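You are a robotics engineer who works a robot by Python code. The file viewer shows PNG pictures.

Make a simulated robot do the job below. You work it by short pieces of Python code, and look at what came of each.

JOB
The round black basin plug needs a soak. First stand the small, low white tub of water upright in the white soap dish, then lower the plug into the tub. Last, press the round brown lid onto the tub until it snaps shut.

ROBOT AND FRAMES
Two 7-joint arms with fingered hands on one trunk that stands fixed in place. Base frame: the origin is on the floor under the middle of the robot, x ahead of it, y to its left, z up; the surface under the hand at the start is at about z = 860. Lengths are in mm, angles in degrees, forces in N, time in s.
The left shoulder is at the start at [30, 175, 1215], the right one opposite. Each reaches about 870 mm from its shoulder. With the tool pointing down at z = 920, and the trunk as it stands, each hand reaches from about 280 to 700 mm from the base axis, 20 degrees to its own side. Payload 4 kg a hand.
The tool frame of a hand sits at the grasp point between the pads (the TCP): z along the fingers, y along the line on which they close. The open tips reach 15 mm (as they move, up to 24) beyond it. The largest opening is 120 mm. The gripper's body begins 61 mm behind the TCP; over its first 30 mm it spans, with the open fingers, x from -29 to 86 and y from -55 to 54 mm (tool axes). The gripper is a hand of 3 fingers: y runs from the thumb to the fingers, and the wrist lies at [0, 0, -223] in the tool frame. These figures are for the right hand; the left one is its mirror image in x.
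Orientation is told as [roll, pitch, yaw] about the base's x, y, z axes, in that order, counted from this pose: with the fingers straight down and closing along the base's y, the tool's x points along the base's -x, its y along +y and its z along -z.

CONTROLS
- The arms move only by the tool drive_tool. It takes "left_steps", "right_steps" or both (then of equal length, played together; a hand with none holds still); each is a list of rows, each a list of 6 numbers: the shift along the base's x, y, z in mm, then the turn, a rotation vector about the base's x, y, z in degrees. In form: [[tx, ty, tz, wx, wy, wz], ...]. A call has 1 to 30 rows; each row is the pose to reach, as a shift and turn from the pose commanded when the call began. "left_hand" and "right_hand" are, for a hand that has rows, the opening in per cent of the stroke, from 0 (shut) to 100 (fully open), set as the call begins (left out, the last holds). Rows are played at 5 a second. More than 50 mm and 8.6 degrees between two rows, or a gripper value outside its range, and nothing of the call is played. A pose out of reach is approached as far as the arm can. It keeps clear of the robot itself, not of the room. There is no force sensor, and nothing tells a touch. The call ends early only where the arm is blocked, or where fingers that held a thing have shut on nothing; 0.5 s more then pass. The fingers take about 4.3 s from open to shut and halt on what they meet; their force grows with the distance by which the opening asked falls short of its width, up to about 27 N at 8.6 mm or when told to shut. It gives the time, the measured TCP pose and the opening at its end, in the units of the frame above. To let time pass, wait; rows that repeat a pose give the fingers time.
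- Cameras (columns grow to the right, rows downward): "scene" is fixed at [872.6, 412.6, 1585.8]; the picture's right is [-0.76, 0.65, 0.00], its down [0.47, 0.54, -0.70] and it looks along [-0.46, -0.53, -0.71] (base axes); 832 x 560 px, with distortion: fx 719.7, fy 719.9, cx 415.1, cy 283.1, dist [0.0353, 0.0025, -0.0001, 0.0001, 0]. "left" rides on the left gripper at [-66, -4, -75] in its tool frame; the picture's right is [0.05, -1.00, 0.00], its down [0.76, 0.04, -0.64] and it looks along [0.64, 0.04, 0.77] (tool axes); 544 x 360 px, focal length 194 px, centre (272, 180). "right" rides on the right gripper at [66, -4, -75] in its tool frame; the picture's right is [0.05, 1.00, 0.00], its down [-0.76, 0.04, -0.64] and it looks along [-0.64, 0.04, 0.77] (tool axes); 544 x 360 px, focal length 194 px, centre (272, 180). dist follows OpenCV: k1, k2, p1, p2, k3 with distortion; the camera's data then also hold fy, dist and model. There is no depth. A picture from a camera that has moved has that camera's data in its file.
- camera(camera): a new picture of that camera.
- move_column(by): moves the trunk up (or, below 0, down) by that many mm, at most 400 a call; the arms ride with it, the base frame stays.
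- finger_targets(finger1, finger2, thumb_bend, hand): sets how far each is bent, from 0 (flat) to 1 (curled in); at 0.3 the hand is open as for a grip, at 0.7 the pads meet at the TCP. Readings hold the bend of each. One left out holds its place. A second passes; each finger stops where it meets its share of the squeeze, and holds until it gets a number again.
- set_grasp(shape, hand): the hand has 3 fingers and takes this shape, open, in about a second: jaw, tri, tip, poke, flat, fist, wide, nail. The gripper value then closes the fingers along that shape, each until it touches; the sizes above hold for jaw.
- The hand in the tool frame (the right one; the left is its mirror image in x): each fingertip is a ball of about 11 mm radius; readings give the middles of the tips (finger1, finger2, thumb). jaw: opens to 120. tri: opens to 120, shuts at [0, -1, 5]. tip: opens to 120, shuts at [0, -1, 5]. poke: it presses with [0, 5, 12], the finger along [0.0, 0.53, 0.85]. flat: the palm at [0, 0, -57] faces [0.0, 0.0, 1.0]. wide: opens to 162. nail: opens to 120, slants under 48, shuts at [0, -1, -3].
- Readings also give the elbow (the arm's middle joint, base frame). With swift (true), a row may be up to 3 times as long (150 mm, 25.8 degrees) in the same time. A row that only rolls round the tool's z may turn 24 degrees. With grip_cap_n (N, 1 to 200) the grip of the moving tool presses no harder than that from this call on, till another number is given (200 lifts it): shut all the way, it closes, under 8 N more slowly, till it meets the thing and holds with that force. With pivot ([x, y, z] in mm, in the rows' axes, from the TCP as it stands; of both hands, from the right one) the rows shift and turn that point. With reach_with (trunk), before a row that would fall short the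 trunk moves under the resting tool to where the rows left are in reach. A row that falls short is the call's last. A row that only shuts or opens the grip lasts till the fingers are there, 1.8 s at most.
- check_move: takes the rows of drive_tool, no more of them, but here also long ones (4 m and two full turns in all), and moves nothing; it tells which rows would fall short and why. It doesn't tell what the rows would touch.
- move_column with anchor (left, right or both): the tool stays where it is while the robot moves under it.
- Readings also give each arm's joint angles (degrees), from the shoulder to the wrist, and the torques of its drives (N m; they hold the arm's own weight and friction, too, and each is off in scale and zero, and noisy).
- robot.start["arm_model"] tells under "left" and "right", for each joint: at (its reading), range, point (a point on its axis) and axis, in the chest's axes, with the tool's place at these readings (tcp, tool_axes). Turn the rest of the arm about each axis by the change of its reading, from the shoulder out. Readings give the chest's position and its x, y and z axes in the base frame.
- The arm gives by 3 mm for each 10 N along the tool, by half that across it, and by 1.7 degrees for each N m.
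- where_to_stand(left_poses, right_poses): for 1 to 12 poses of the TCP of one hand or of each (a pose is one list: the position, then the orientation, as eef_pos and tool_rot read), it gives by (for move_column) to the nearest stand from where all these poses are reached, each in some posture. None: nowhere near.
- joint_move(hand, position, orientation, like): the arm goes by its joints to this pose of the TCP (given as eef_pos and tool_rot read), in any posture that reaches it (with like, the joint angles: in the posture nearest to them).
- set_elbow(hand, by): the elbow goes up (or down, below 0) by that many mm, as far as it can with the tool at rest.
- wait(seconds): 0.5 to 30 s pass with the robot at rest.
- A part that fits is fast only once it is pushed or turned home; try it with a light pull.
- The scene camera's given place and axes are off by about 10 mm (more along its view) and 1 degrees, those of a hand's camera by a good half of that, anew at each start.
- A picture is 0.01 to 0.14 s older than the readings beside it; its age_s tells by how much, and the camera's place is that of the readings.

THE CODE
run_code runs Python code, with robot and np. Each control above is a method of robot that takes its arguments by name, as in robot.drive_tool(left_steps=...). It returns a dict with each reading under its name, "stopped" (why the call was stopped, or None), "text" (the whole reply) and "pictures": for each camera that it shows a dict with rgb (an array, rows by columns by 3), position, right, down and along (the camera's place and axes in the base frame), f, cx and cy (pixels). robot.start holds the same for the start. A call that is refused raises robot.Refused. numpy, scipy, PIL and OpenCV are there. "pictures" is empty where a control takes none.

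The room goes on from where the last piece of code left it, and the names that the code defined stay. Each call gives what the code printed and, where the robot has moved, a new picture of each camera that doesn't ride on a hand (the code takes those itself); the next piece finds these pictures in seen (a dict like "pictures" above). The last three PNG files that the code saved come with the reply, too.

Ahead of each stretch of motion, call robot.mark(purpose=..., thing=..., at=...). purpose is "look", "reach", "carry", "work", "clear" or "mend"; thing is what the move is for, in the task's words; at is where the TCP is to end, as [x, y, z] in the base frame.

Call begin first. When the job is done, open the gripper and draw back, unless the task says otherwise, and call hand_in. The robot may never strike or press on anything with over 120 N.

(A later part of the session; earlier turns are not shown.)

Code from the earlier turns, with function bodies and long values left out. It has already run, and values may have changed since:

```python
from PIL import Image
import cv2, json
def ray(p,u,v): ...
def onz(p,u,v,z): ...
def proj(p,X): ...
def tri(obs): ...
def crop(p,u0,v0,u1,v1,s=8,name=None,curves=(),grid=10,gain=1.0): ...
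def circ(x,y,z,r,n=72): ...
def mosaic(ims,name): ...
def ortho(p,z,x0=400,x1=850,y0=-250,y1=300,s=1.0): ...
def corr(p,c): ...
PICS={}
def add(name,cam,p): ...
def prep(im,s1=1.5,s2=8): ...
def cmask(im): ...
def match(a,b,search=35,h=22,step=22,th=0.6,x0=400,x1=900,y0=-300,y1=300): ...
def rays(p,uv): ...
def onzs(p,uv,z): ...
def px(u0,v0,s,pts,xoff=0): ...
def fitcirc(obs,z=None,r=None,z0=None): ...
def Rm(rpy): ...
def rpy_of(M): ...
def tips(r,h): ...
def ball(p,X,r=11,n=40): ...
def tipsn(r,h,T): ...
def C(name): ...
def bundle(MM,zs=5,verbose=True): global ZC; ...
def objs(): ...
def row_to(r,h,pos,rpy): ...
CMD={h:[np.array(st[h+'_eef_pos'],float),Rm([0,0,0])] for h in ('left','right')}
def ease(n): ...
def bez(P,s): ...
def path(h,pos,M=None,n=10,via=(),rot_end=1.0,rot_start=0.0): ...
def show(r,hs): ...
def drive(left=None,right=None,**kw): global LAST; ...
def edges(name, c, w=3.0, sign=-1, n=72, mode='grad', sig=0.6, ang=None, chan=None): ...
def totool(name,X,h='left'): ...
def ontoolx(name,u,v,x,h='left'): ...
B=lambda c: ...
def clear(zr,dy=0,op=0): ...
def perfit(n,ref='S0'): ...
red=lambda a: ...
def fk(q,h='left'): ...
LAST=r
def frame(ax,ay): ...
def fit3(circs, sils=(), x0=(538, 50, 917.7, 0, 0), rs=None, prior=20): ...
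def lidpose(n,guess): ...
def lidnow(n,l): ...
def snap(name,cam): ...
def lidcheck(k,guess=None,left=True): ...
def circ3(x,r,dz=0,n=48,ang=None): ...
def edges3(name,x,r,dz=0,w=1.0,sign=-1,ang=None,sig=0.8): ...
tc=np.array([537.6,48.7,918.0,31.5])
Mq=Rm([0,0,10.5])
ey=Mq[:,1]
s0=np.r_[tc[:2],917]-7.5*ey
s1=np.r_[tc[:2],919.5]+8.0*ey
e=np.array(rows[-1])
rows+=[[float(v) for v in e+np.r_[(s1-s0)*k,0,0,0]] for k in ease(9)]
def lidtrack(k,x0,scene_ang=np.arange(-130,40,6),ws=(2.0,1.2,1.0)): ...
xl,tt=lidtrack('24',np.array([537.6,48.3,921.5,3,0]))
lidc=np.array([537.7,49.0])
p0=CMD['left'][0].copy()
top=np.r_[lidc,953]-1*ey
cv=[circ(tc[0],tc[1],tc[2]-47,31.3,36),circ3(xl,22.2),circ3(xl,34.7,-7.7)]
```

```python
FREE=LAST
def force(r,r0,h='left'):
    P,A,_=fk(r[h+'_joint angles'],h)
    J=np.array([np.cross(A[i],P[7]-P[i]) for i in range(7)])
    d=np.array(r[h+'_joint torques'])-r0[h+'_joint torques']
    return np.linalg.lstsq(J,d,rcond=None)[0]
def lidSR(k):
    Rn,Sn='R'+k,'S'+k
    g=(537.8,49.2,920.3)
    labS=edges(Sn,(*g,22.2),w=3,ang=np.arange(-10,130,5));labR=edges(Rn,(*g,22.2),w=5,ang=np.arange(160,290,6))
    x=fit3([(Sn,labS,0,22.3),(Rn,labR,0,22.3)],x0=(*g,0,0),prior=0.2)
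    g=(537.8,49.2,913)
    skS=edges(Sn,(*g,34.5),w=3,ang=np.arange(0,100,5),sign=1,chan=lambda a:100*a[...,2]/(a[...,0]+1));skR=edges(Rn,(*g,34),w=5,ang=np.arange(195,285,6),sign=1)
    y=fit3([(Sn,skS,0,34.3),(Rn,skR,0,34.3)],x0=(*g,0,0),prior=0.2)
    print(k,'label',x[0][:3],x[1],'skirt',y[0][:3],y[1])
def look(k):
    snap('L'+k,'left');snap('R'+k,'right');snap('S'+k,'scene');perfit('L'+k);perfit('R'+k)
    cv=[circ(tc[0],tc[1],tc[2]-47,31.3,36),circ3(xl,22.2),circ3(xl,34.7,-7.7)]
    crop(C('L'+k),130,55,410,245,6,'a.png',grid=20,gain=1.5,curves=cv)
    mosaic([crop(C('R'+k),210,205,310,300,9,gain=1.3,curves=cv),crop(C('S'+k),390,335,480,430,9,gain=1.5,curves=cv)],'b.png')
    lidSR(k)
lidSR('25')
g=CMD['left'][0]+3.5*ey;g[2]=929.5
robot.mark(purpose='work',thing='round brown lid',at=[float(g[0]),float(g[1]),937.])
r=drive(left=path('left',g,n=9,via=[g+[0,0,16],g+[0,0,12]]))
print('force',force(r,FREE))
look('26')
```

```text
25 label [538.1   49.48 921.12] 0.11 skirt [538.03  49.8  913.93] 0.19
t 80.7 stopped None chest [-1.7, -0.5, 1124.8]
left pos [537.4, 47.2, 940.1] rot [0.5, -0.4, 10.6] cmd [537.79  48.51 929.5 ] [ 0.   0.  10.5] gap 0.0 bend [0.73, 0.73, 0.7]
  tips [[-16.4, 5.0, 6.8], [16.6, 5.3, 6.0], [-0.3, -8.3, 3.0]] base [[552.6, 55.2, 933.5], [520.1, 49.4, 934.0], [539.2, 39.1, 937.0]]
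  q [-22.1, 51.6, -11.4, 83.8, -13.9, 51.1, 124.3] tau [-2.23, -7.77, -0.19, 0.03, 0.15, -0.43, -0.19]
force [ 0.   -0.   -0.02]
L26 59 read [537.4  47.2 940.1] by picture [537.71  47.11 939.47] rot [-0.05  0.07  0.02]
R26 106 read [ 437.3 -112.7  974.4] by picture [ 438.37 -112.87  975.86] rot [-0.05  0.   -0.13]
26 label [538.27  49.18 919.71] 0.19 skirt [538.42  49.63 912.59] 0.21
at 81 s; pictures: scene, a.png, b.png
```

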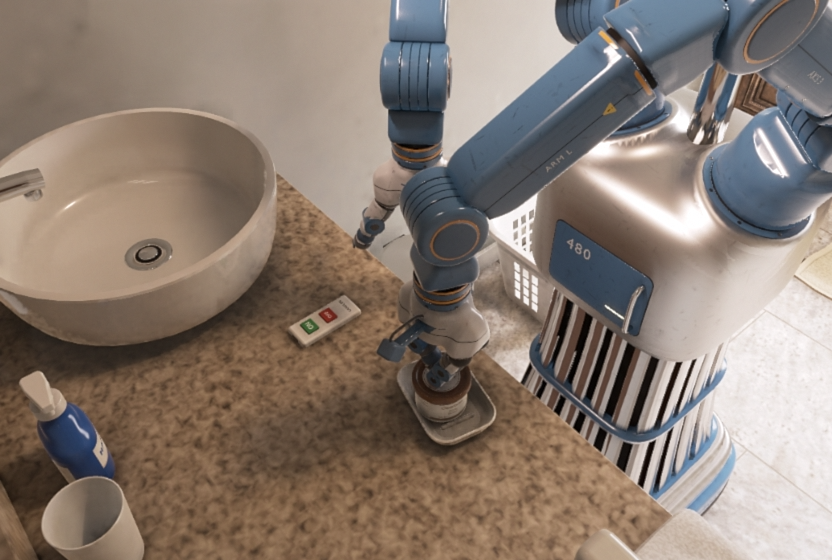

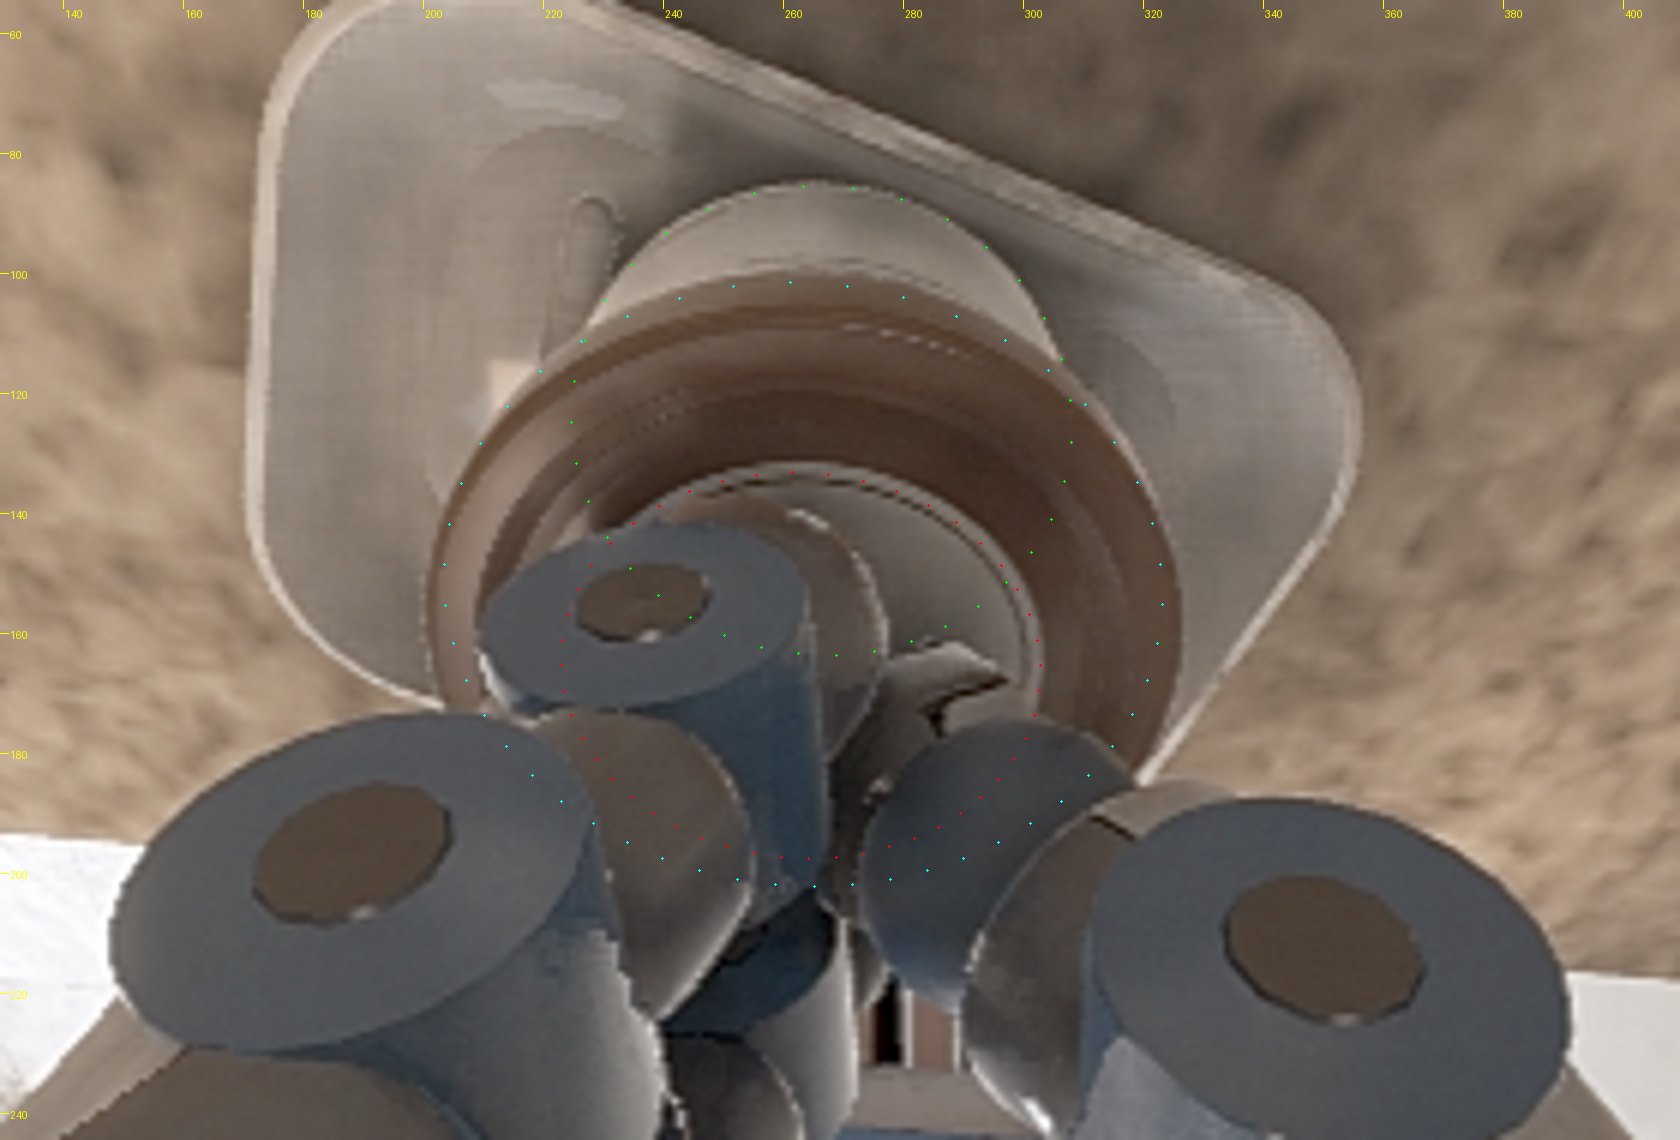

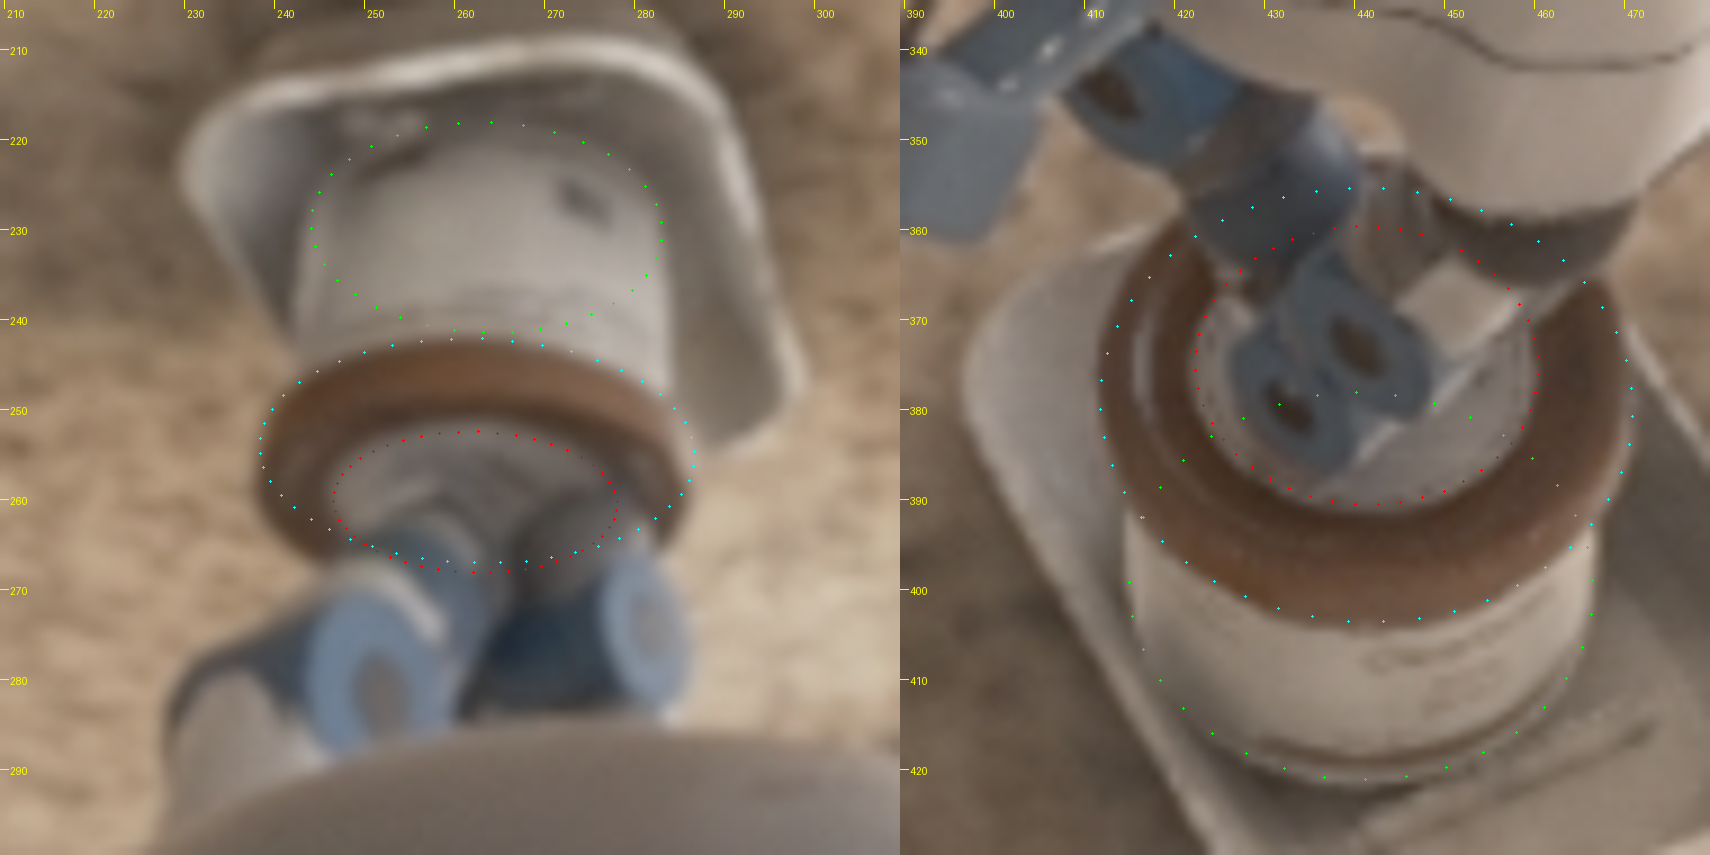

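```python
print('force',1000*force(LAST,FREE))
r=drive(left=path('left',CMD['left'][0]+[0,0.5,-10],n=5))
print('force',1000*force(r,FREE))
look('27')
```

```text
force [  4.44  -2.33 -20.41]
t 85.7 stopped None chest [-2.8, -0.8, 1125.3]
left pos [537.7, 47.0, 939.8] rot [0.1, -0.6, 10.4] cmd [537.79  49.01 919.5 ] [ 0.   0.  10.5] gap 0.0 bend [0.73, 0.73, 0.7]
  tips [[-16.4, 5.0, 6.8], [16.9, 5.1, 5.0], [-0.3, -8.3, 3.0]] base [[553.0, 54.9, 933.2], [520.2, 49.0, 934.6], [539.5, 38.9, 936.8]]
  q [-22.0, 51.7, -11.5, 83.7, -13.8, 50.8, 124.2] tau [-0.26, 3.21, -0.74, 3.75, 0.24, -0.92, -0.09]
force [  8.32  -5.76 -42.97]
L27 60 read [537.7  47.  939.8] by picture [538.58  47.89 940.53] rot [-0.08  0.05  0.06]
R27 105 read [ 435.4 -112.8  976.5] by picture [ 435.69 -113.08  976.77] rot [ 0.05  0.06 -0.1 ]
27 label [538.51  48.93 919.68] 0.25 skirt [538.85  49.36 912.6 ] 0.21
at 86 s; pictures: scene, a.png, b.png
```

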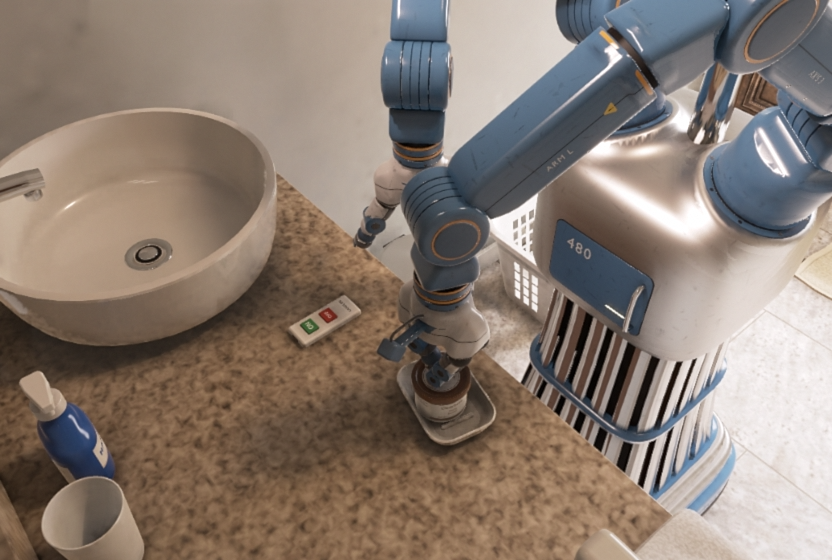

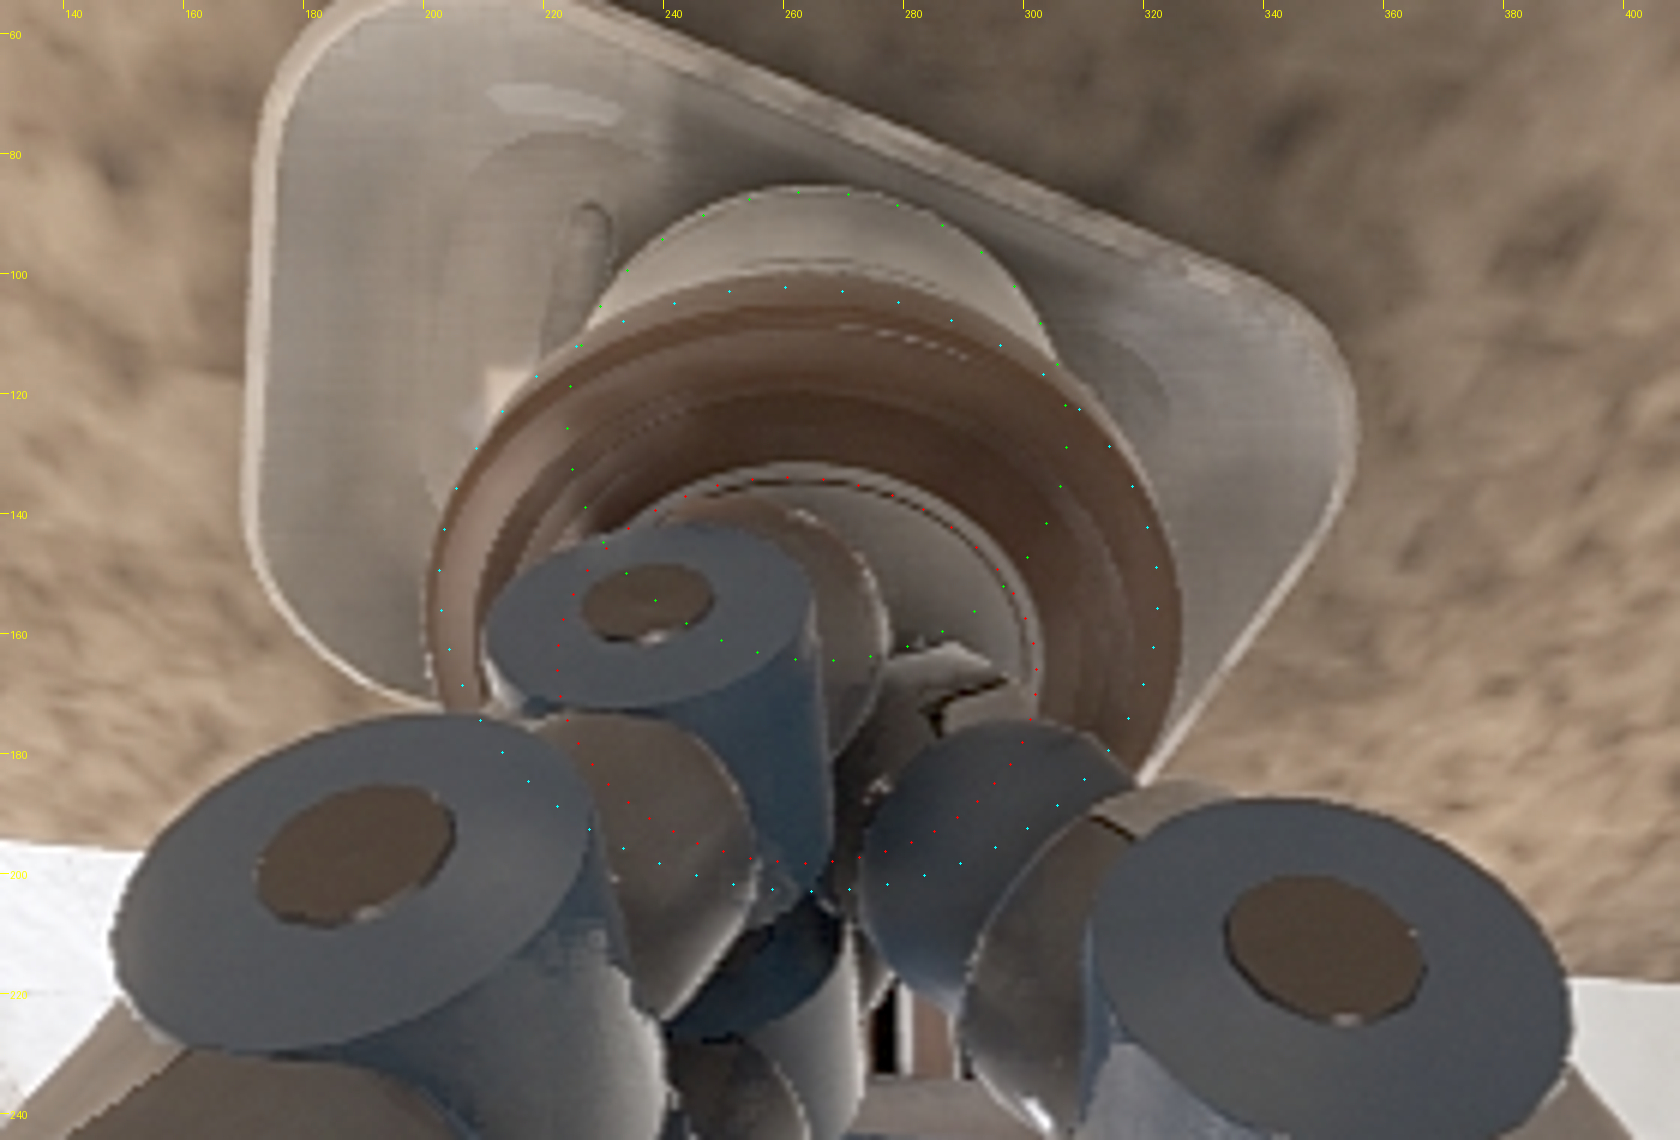

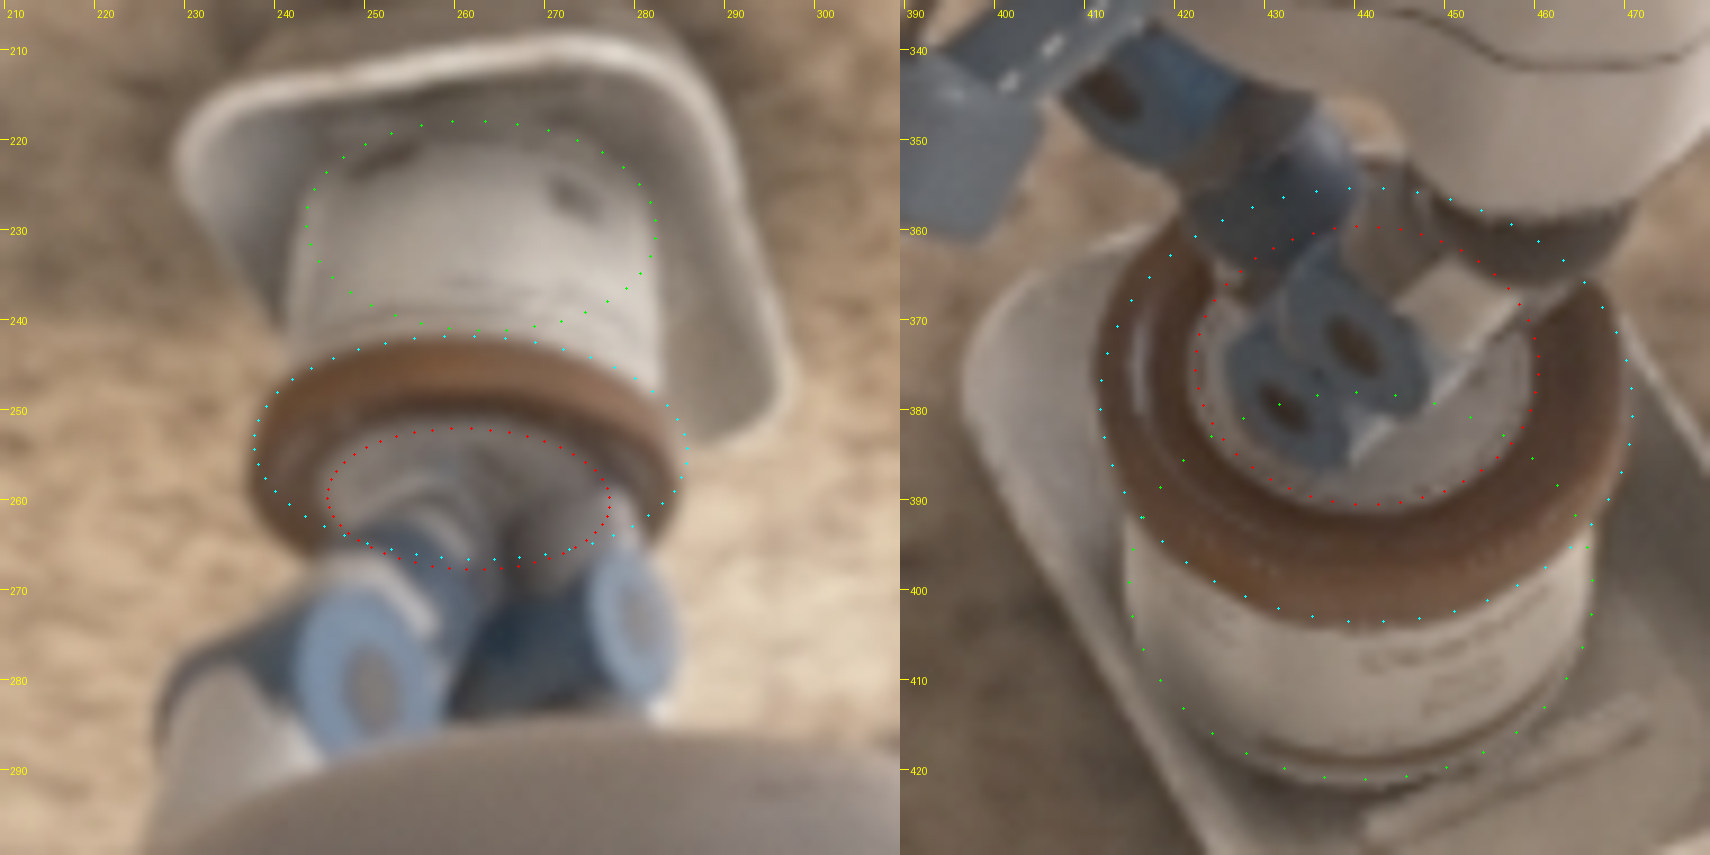

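```python
g=CMD['left'][0].copy();g[2]=958;g[1]-=0.5
robot.mark(purpose='clear',thing='round brown lid',at=[float(v) for v in g])
r=drive(left=path('left',g,n=6))
look('28')
mosaic([crop(C(n),405,365,478,428,8,gain=1.5) for n in ('S25','S27','S28')],'c.png')
```

```text
t 88.3 stopped None chest [1.2, 0.6, 1124.5]
left pos [536.8, 48.2, 957.4] rot [0.2, -0.1, 10.5] cmd [537.79  48.51 958.  ] [ 0.   0.  10.5] gap 0.0 bend [0.73, 0.72, 0.7]
  tips [[-15.4, 4.9, 6.1], [16.4, 5.8, 5.8], [-0.3, -8.3, 3.0]] base [[551.1, 55.8, 951.3], [519.6, 50.9, 951.6], [538.6, 40.1, 954.4]]
  q [-22.9, 49.6, -11.6, 83.6, -13.3, 53.4, 123.9] tau [-5.03, -15.9, 0.62, -2.99, -0.07, 0.09, -0.12]
L28 78 read [536.8  48.2 957.4] by picture [536.38  47.03 956.57] rot [-0.15  0.07  0.04]
R28 107 read [ 437.5 -112.6  975.6] by picture [ 437.8  -113.05  976.41] rot [ 0.02  0.09 -0.05]
28 label [538.61  48.99 919.87] 0.1 skirt [538.83  49.41 912.68] 0.21
at 89 s; pictures: scene, a.png, b.png, c.png
```

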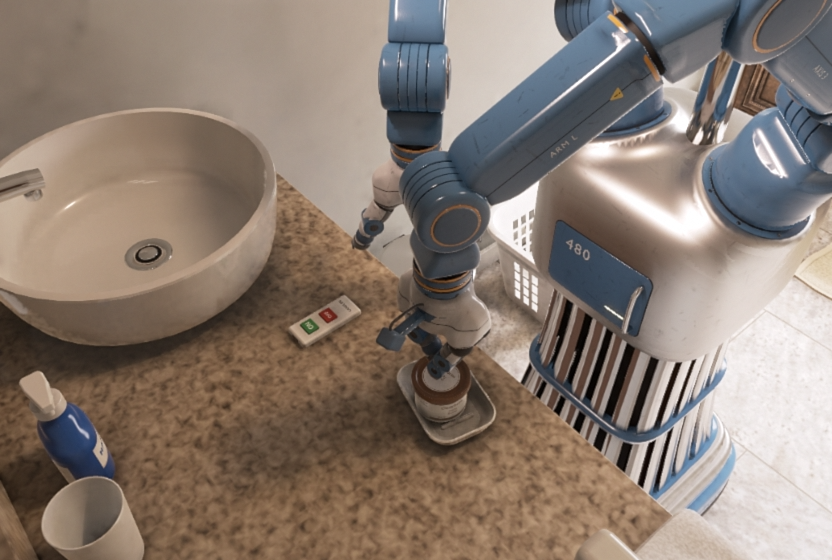

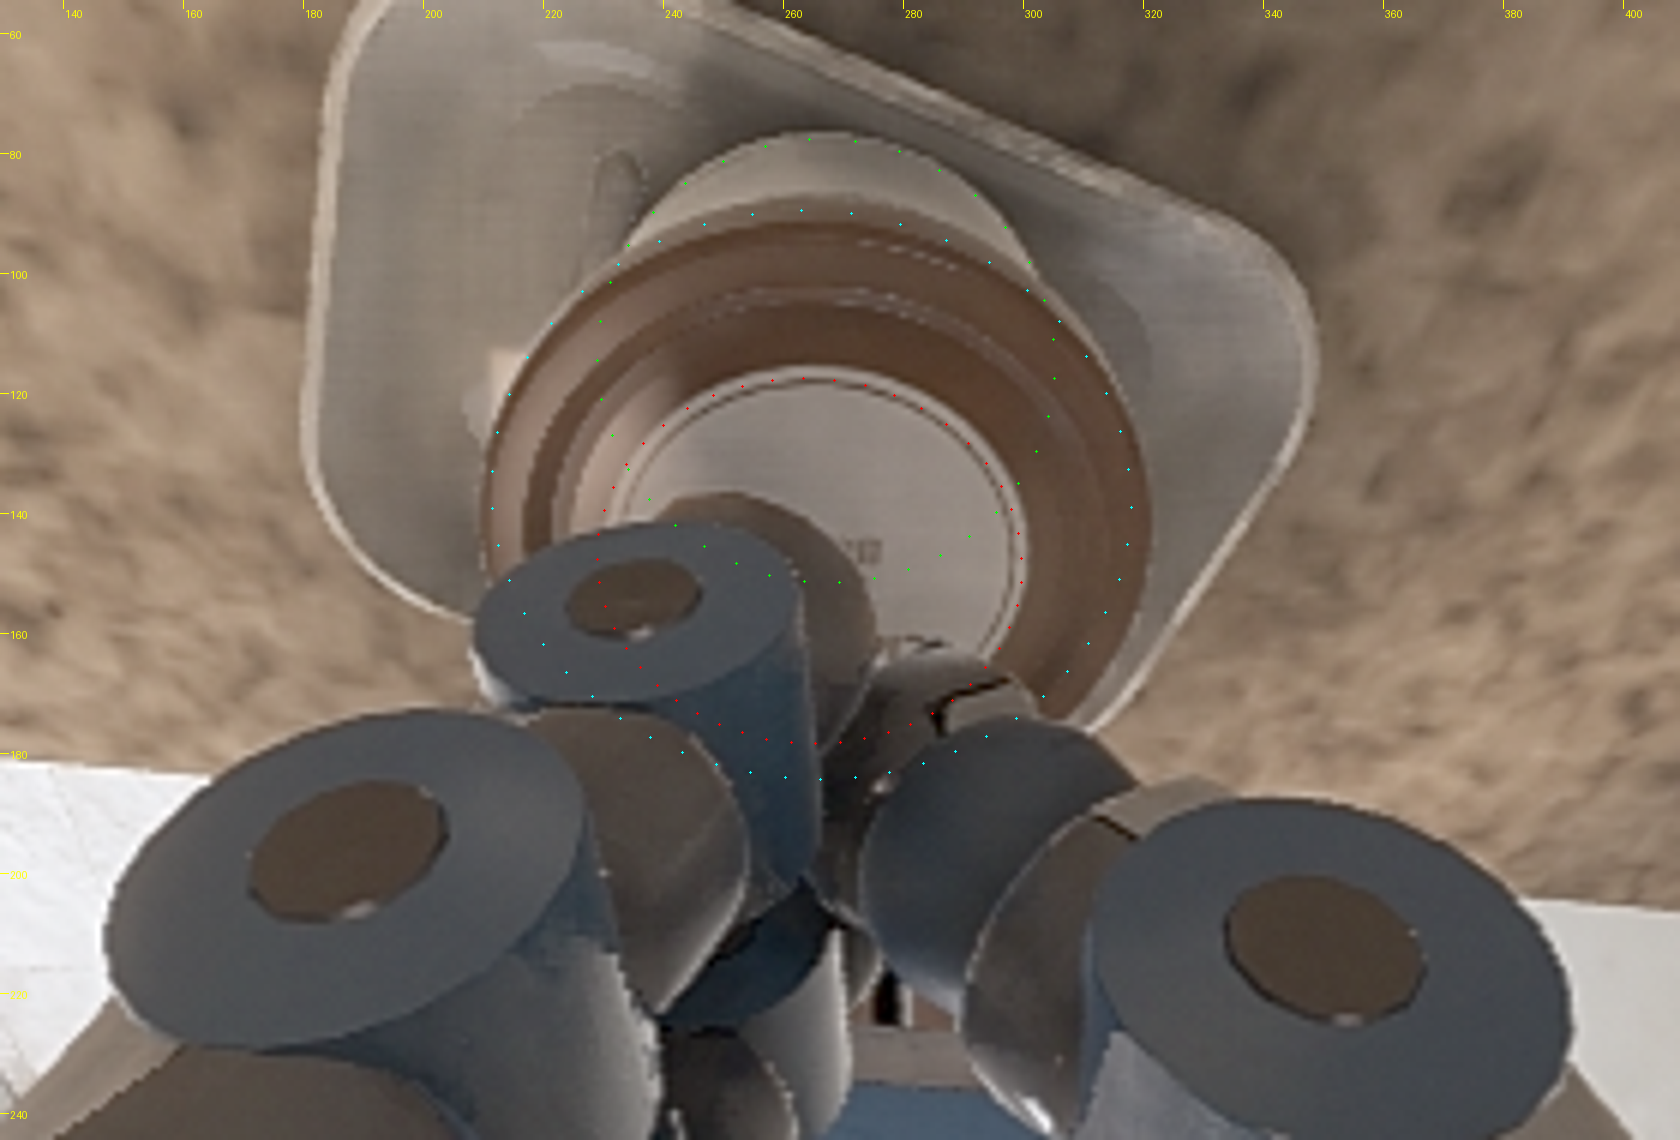

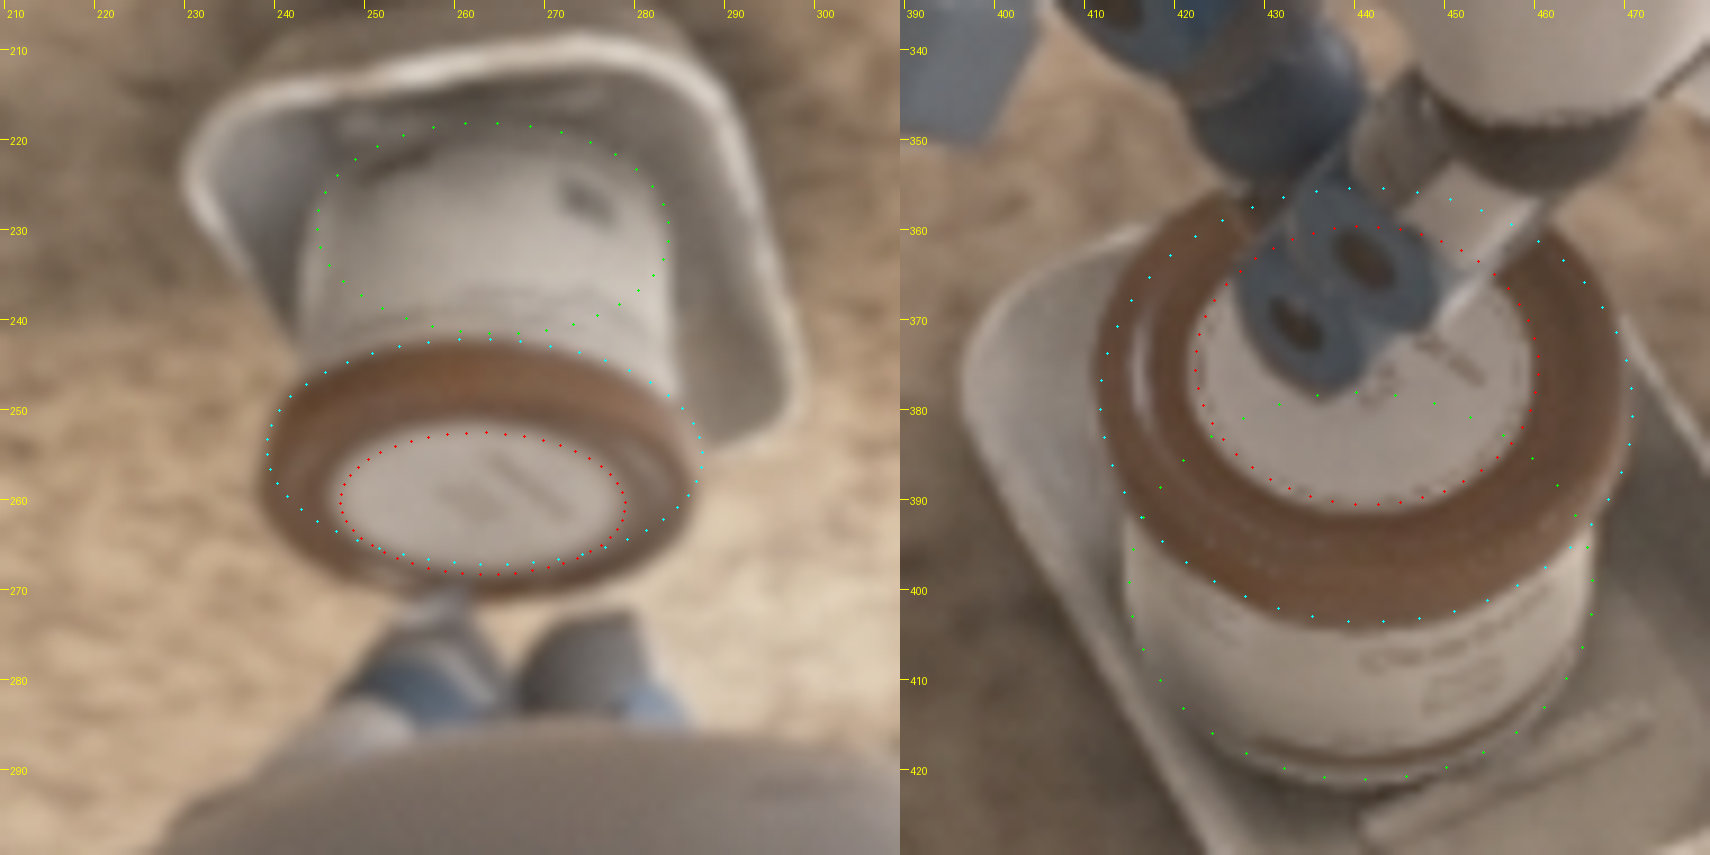

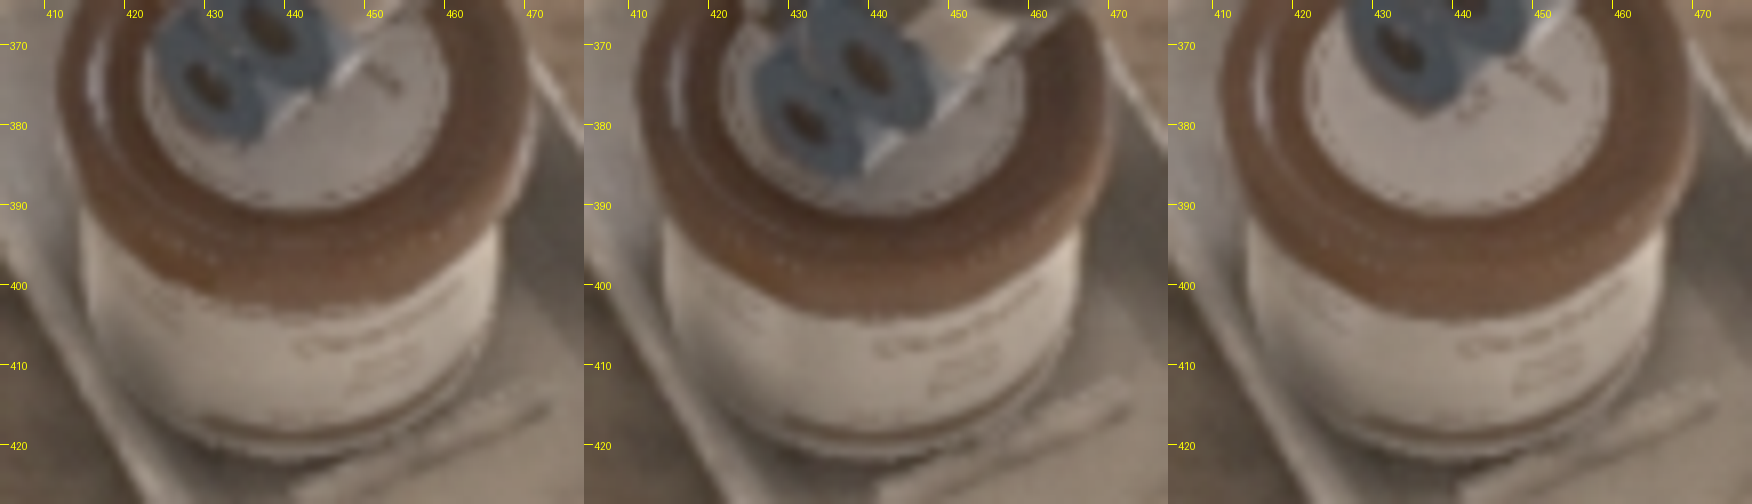

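```python
p0=CMD['left'][0].copy();g=np.array([515,215,1050.])
rows=path('left',g,Rm([0,0,0]),n=14,via=[p0+[0,10,70]])
c=robot.check_move(left_steps=rows);print(c['text']);assert 'every row' in c['text']
robot.mark(purpose='clear',thing='round brown lid',at=[float(v) for v in g])
r=drive(left=rows,left_hand=100)
snap('L29','left');snap('R29','right');snap('S29','scene');perfit('L29');perfit('R29');lidSR('29')
g=(538.5,49,919.8)
print(fit3([(n,edges(n,(*g,22.3),w=w),0,22.3) for n,w in (('S29',2.5),('R29',4))],x0=(*g,0,0)))
mosaic([Image.fromarray(PICS[n]['rgb']) for n in ('S0','S29')],'a.png')
mosaic([crop(C('S29'),385,335,505,455,7,gain=1.2),crop(C('R29'),215,190,315,290,8)],'b.png')
crop(C('L29'),0,0,544,360,2,'c.png',grid=0)
```

```text
every row is in reach
left fingertips at the last pose, as now bent (base frame): [[530.0, 220.0, 1044.0], [498.0, 220.0, 1044.0], [514.0, 206.0, 1047.0]]
t 95.4 stopped None chest [1.3, 0.5, 1124.6]
left pos [514.7, 214.5, 1050.5] rot [0.0, 0.1, 0.2] cmd [ 515.  215. 1050.] [ 0.  0. -0.] gap 118.8 bend [0.3, 0.29, 0.31]
  tips [[-15.7, 68.1, 6.6], [15.1, 68.1, 6.2], [0.0, -71.8, 3.6]] base [[530.2, 282.7, 1043.9], [499.4, 282.5, 1044.3], [514.9, 142.7, 1046.9]]
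  q [-9.3, 30.4, -10.9, 89.0, -16.5, 61.9, 98.0] tau [-4.83, -13.98, 1.19, -3.42, -0.04, 0.12, -0.08]
L29 49 read [ 514.7  214.5 1050.5] by picture [ 514.5   214.76 1050.54] rot [-0.05  0.04  0.01]
R29 112 read [ 437.6 -112.7  975.3] by picture [ 437.88 -113.22  976.18] rot [ 0.03  0.09 -0.04]
29 label [538.43  48.95 919.68] 0.08 skirt [538.73  49.45 912.68] 0.24
(array([538.59,  48.96, 920.01,   0.8 ,  -0.05,  31.5 ]), np.float64(0.2), array([0.07, 0.08, 0.07, 0.24, 0.28, 4.  ]))
at 96 s; pictures: scene, a.png, b.png, c.png
```

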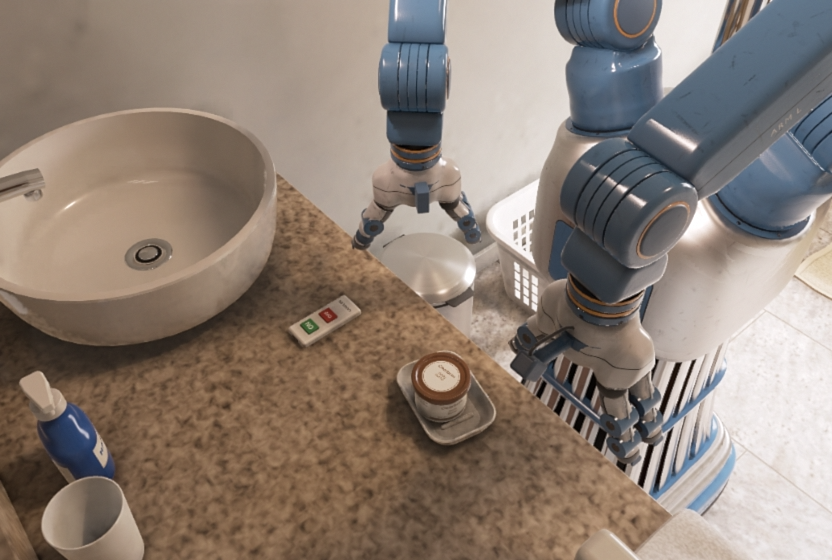

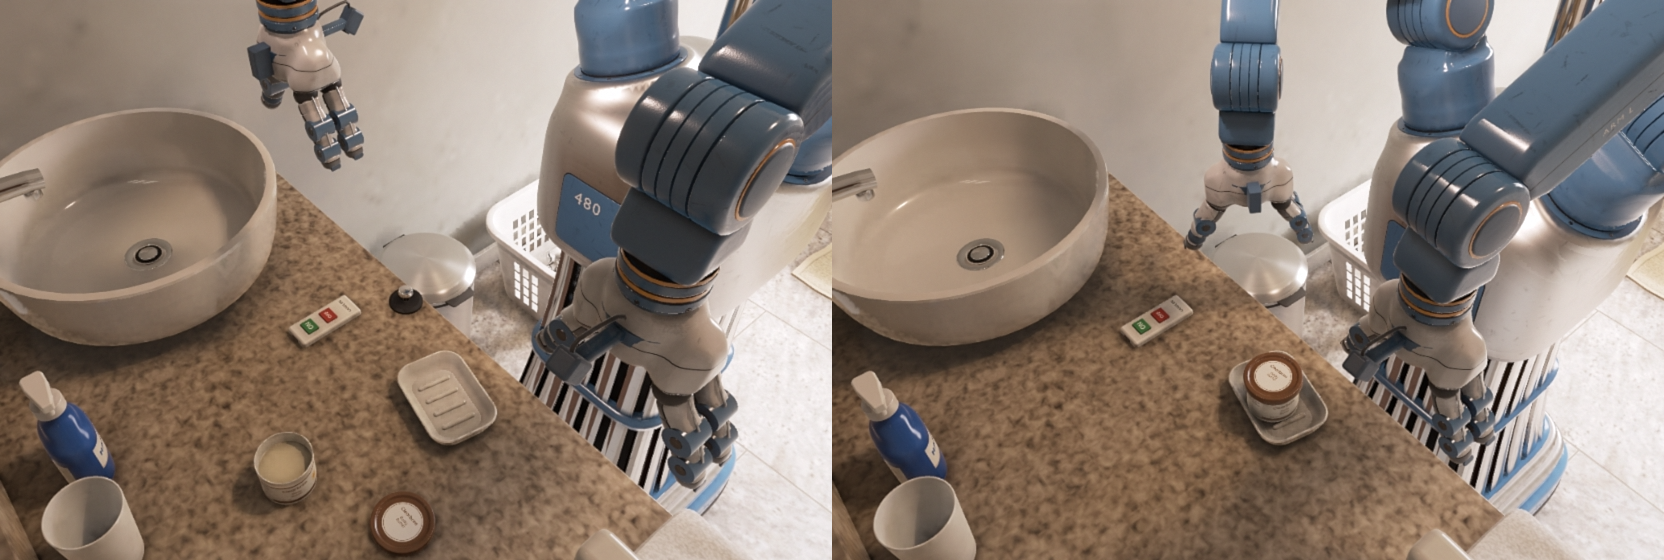

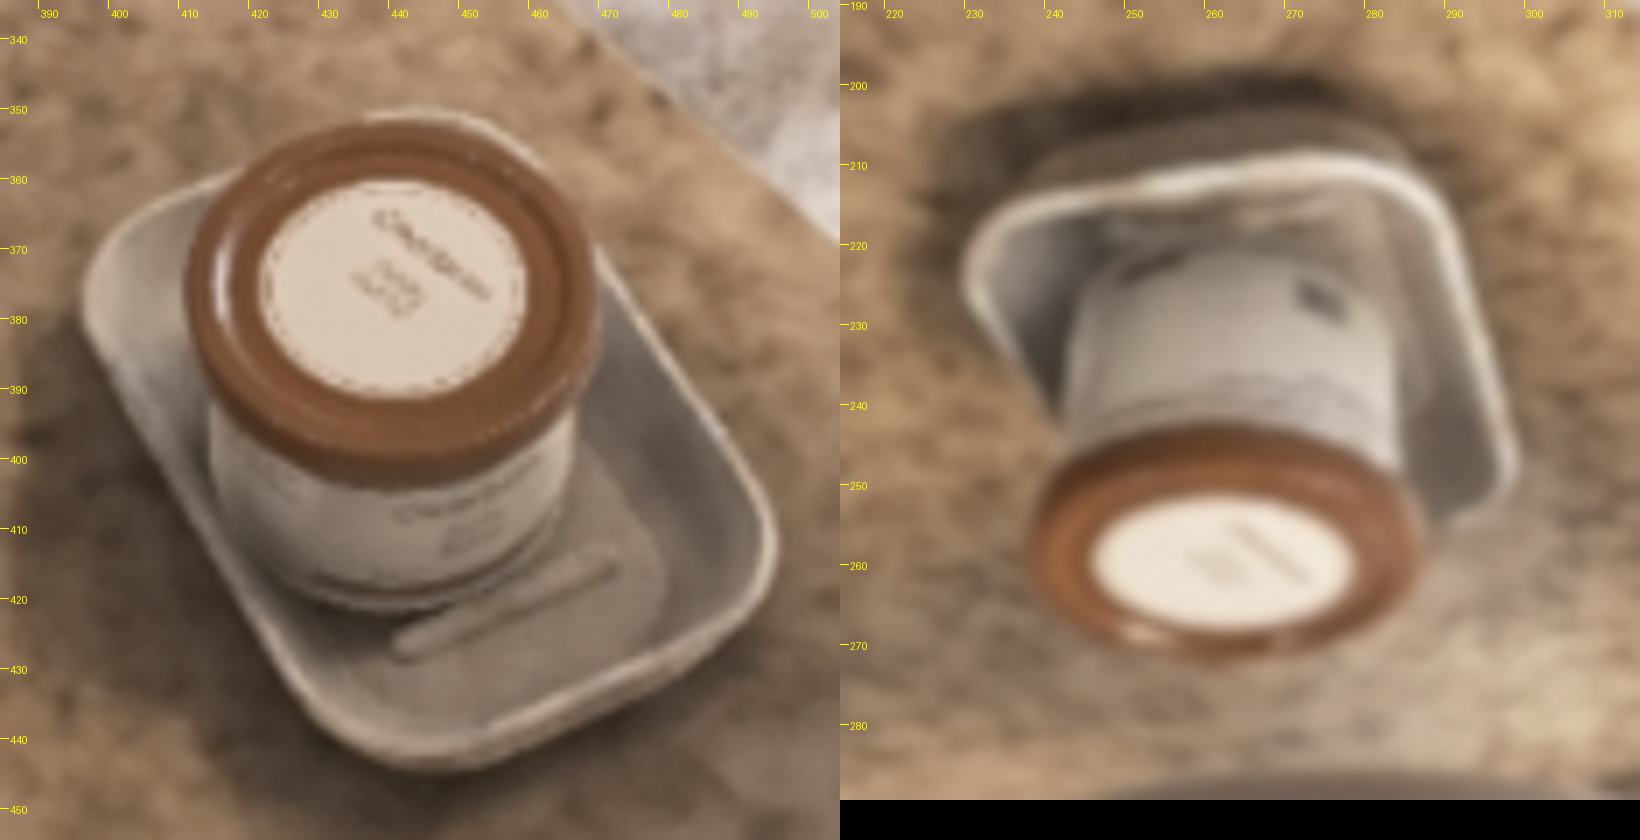

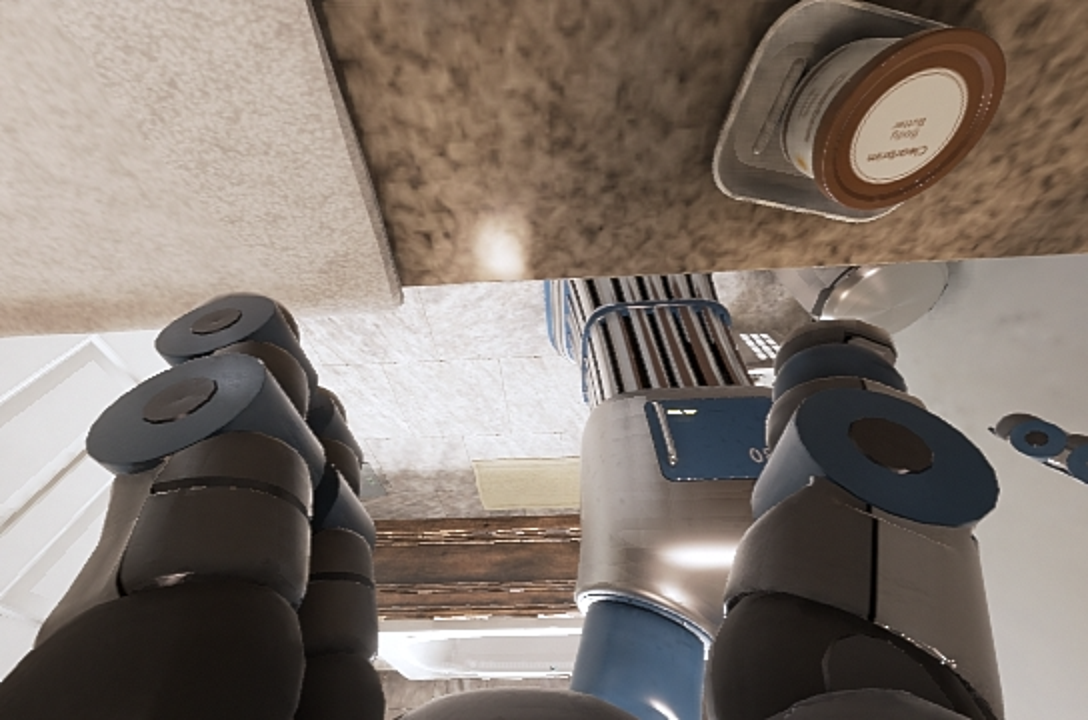

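Request:
hand_in()

```text
Handed in.
```

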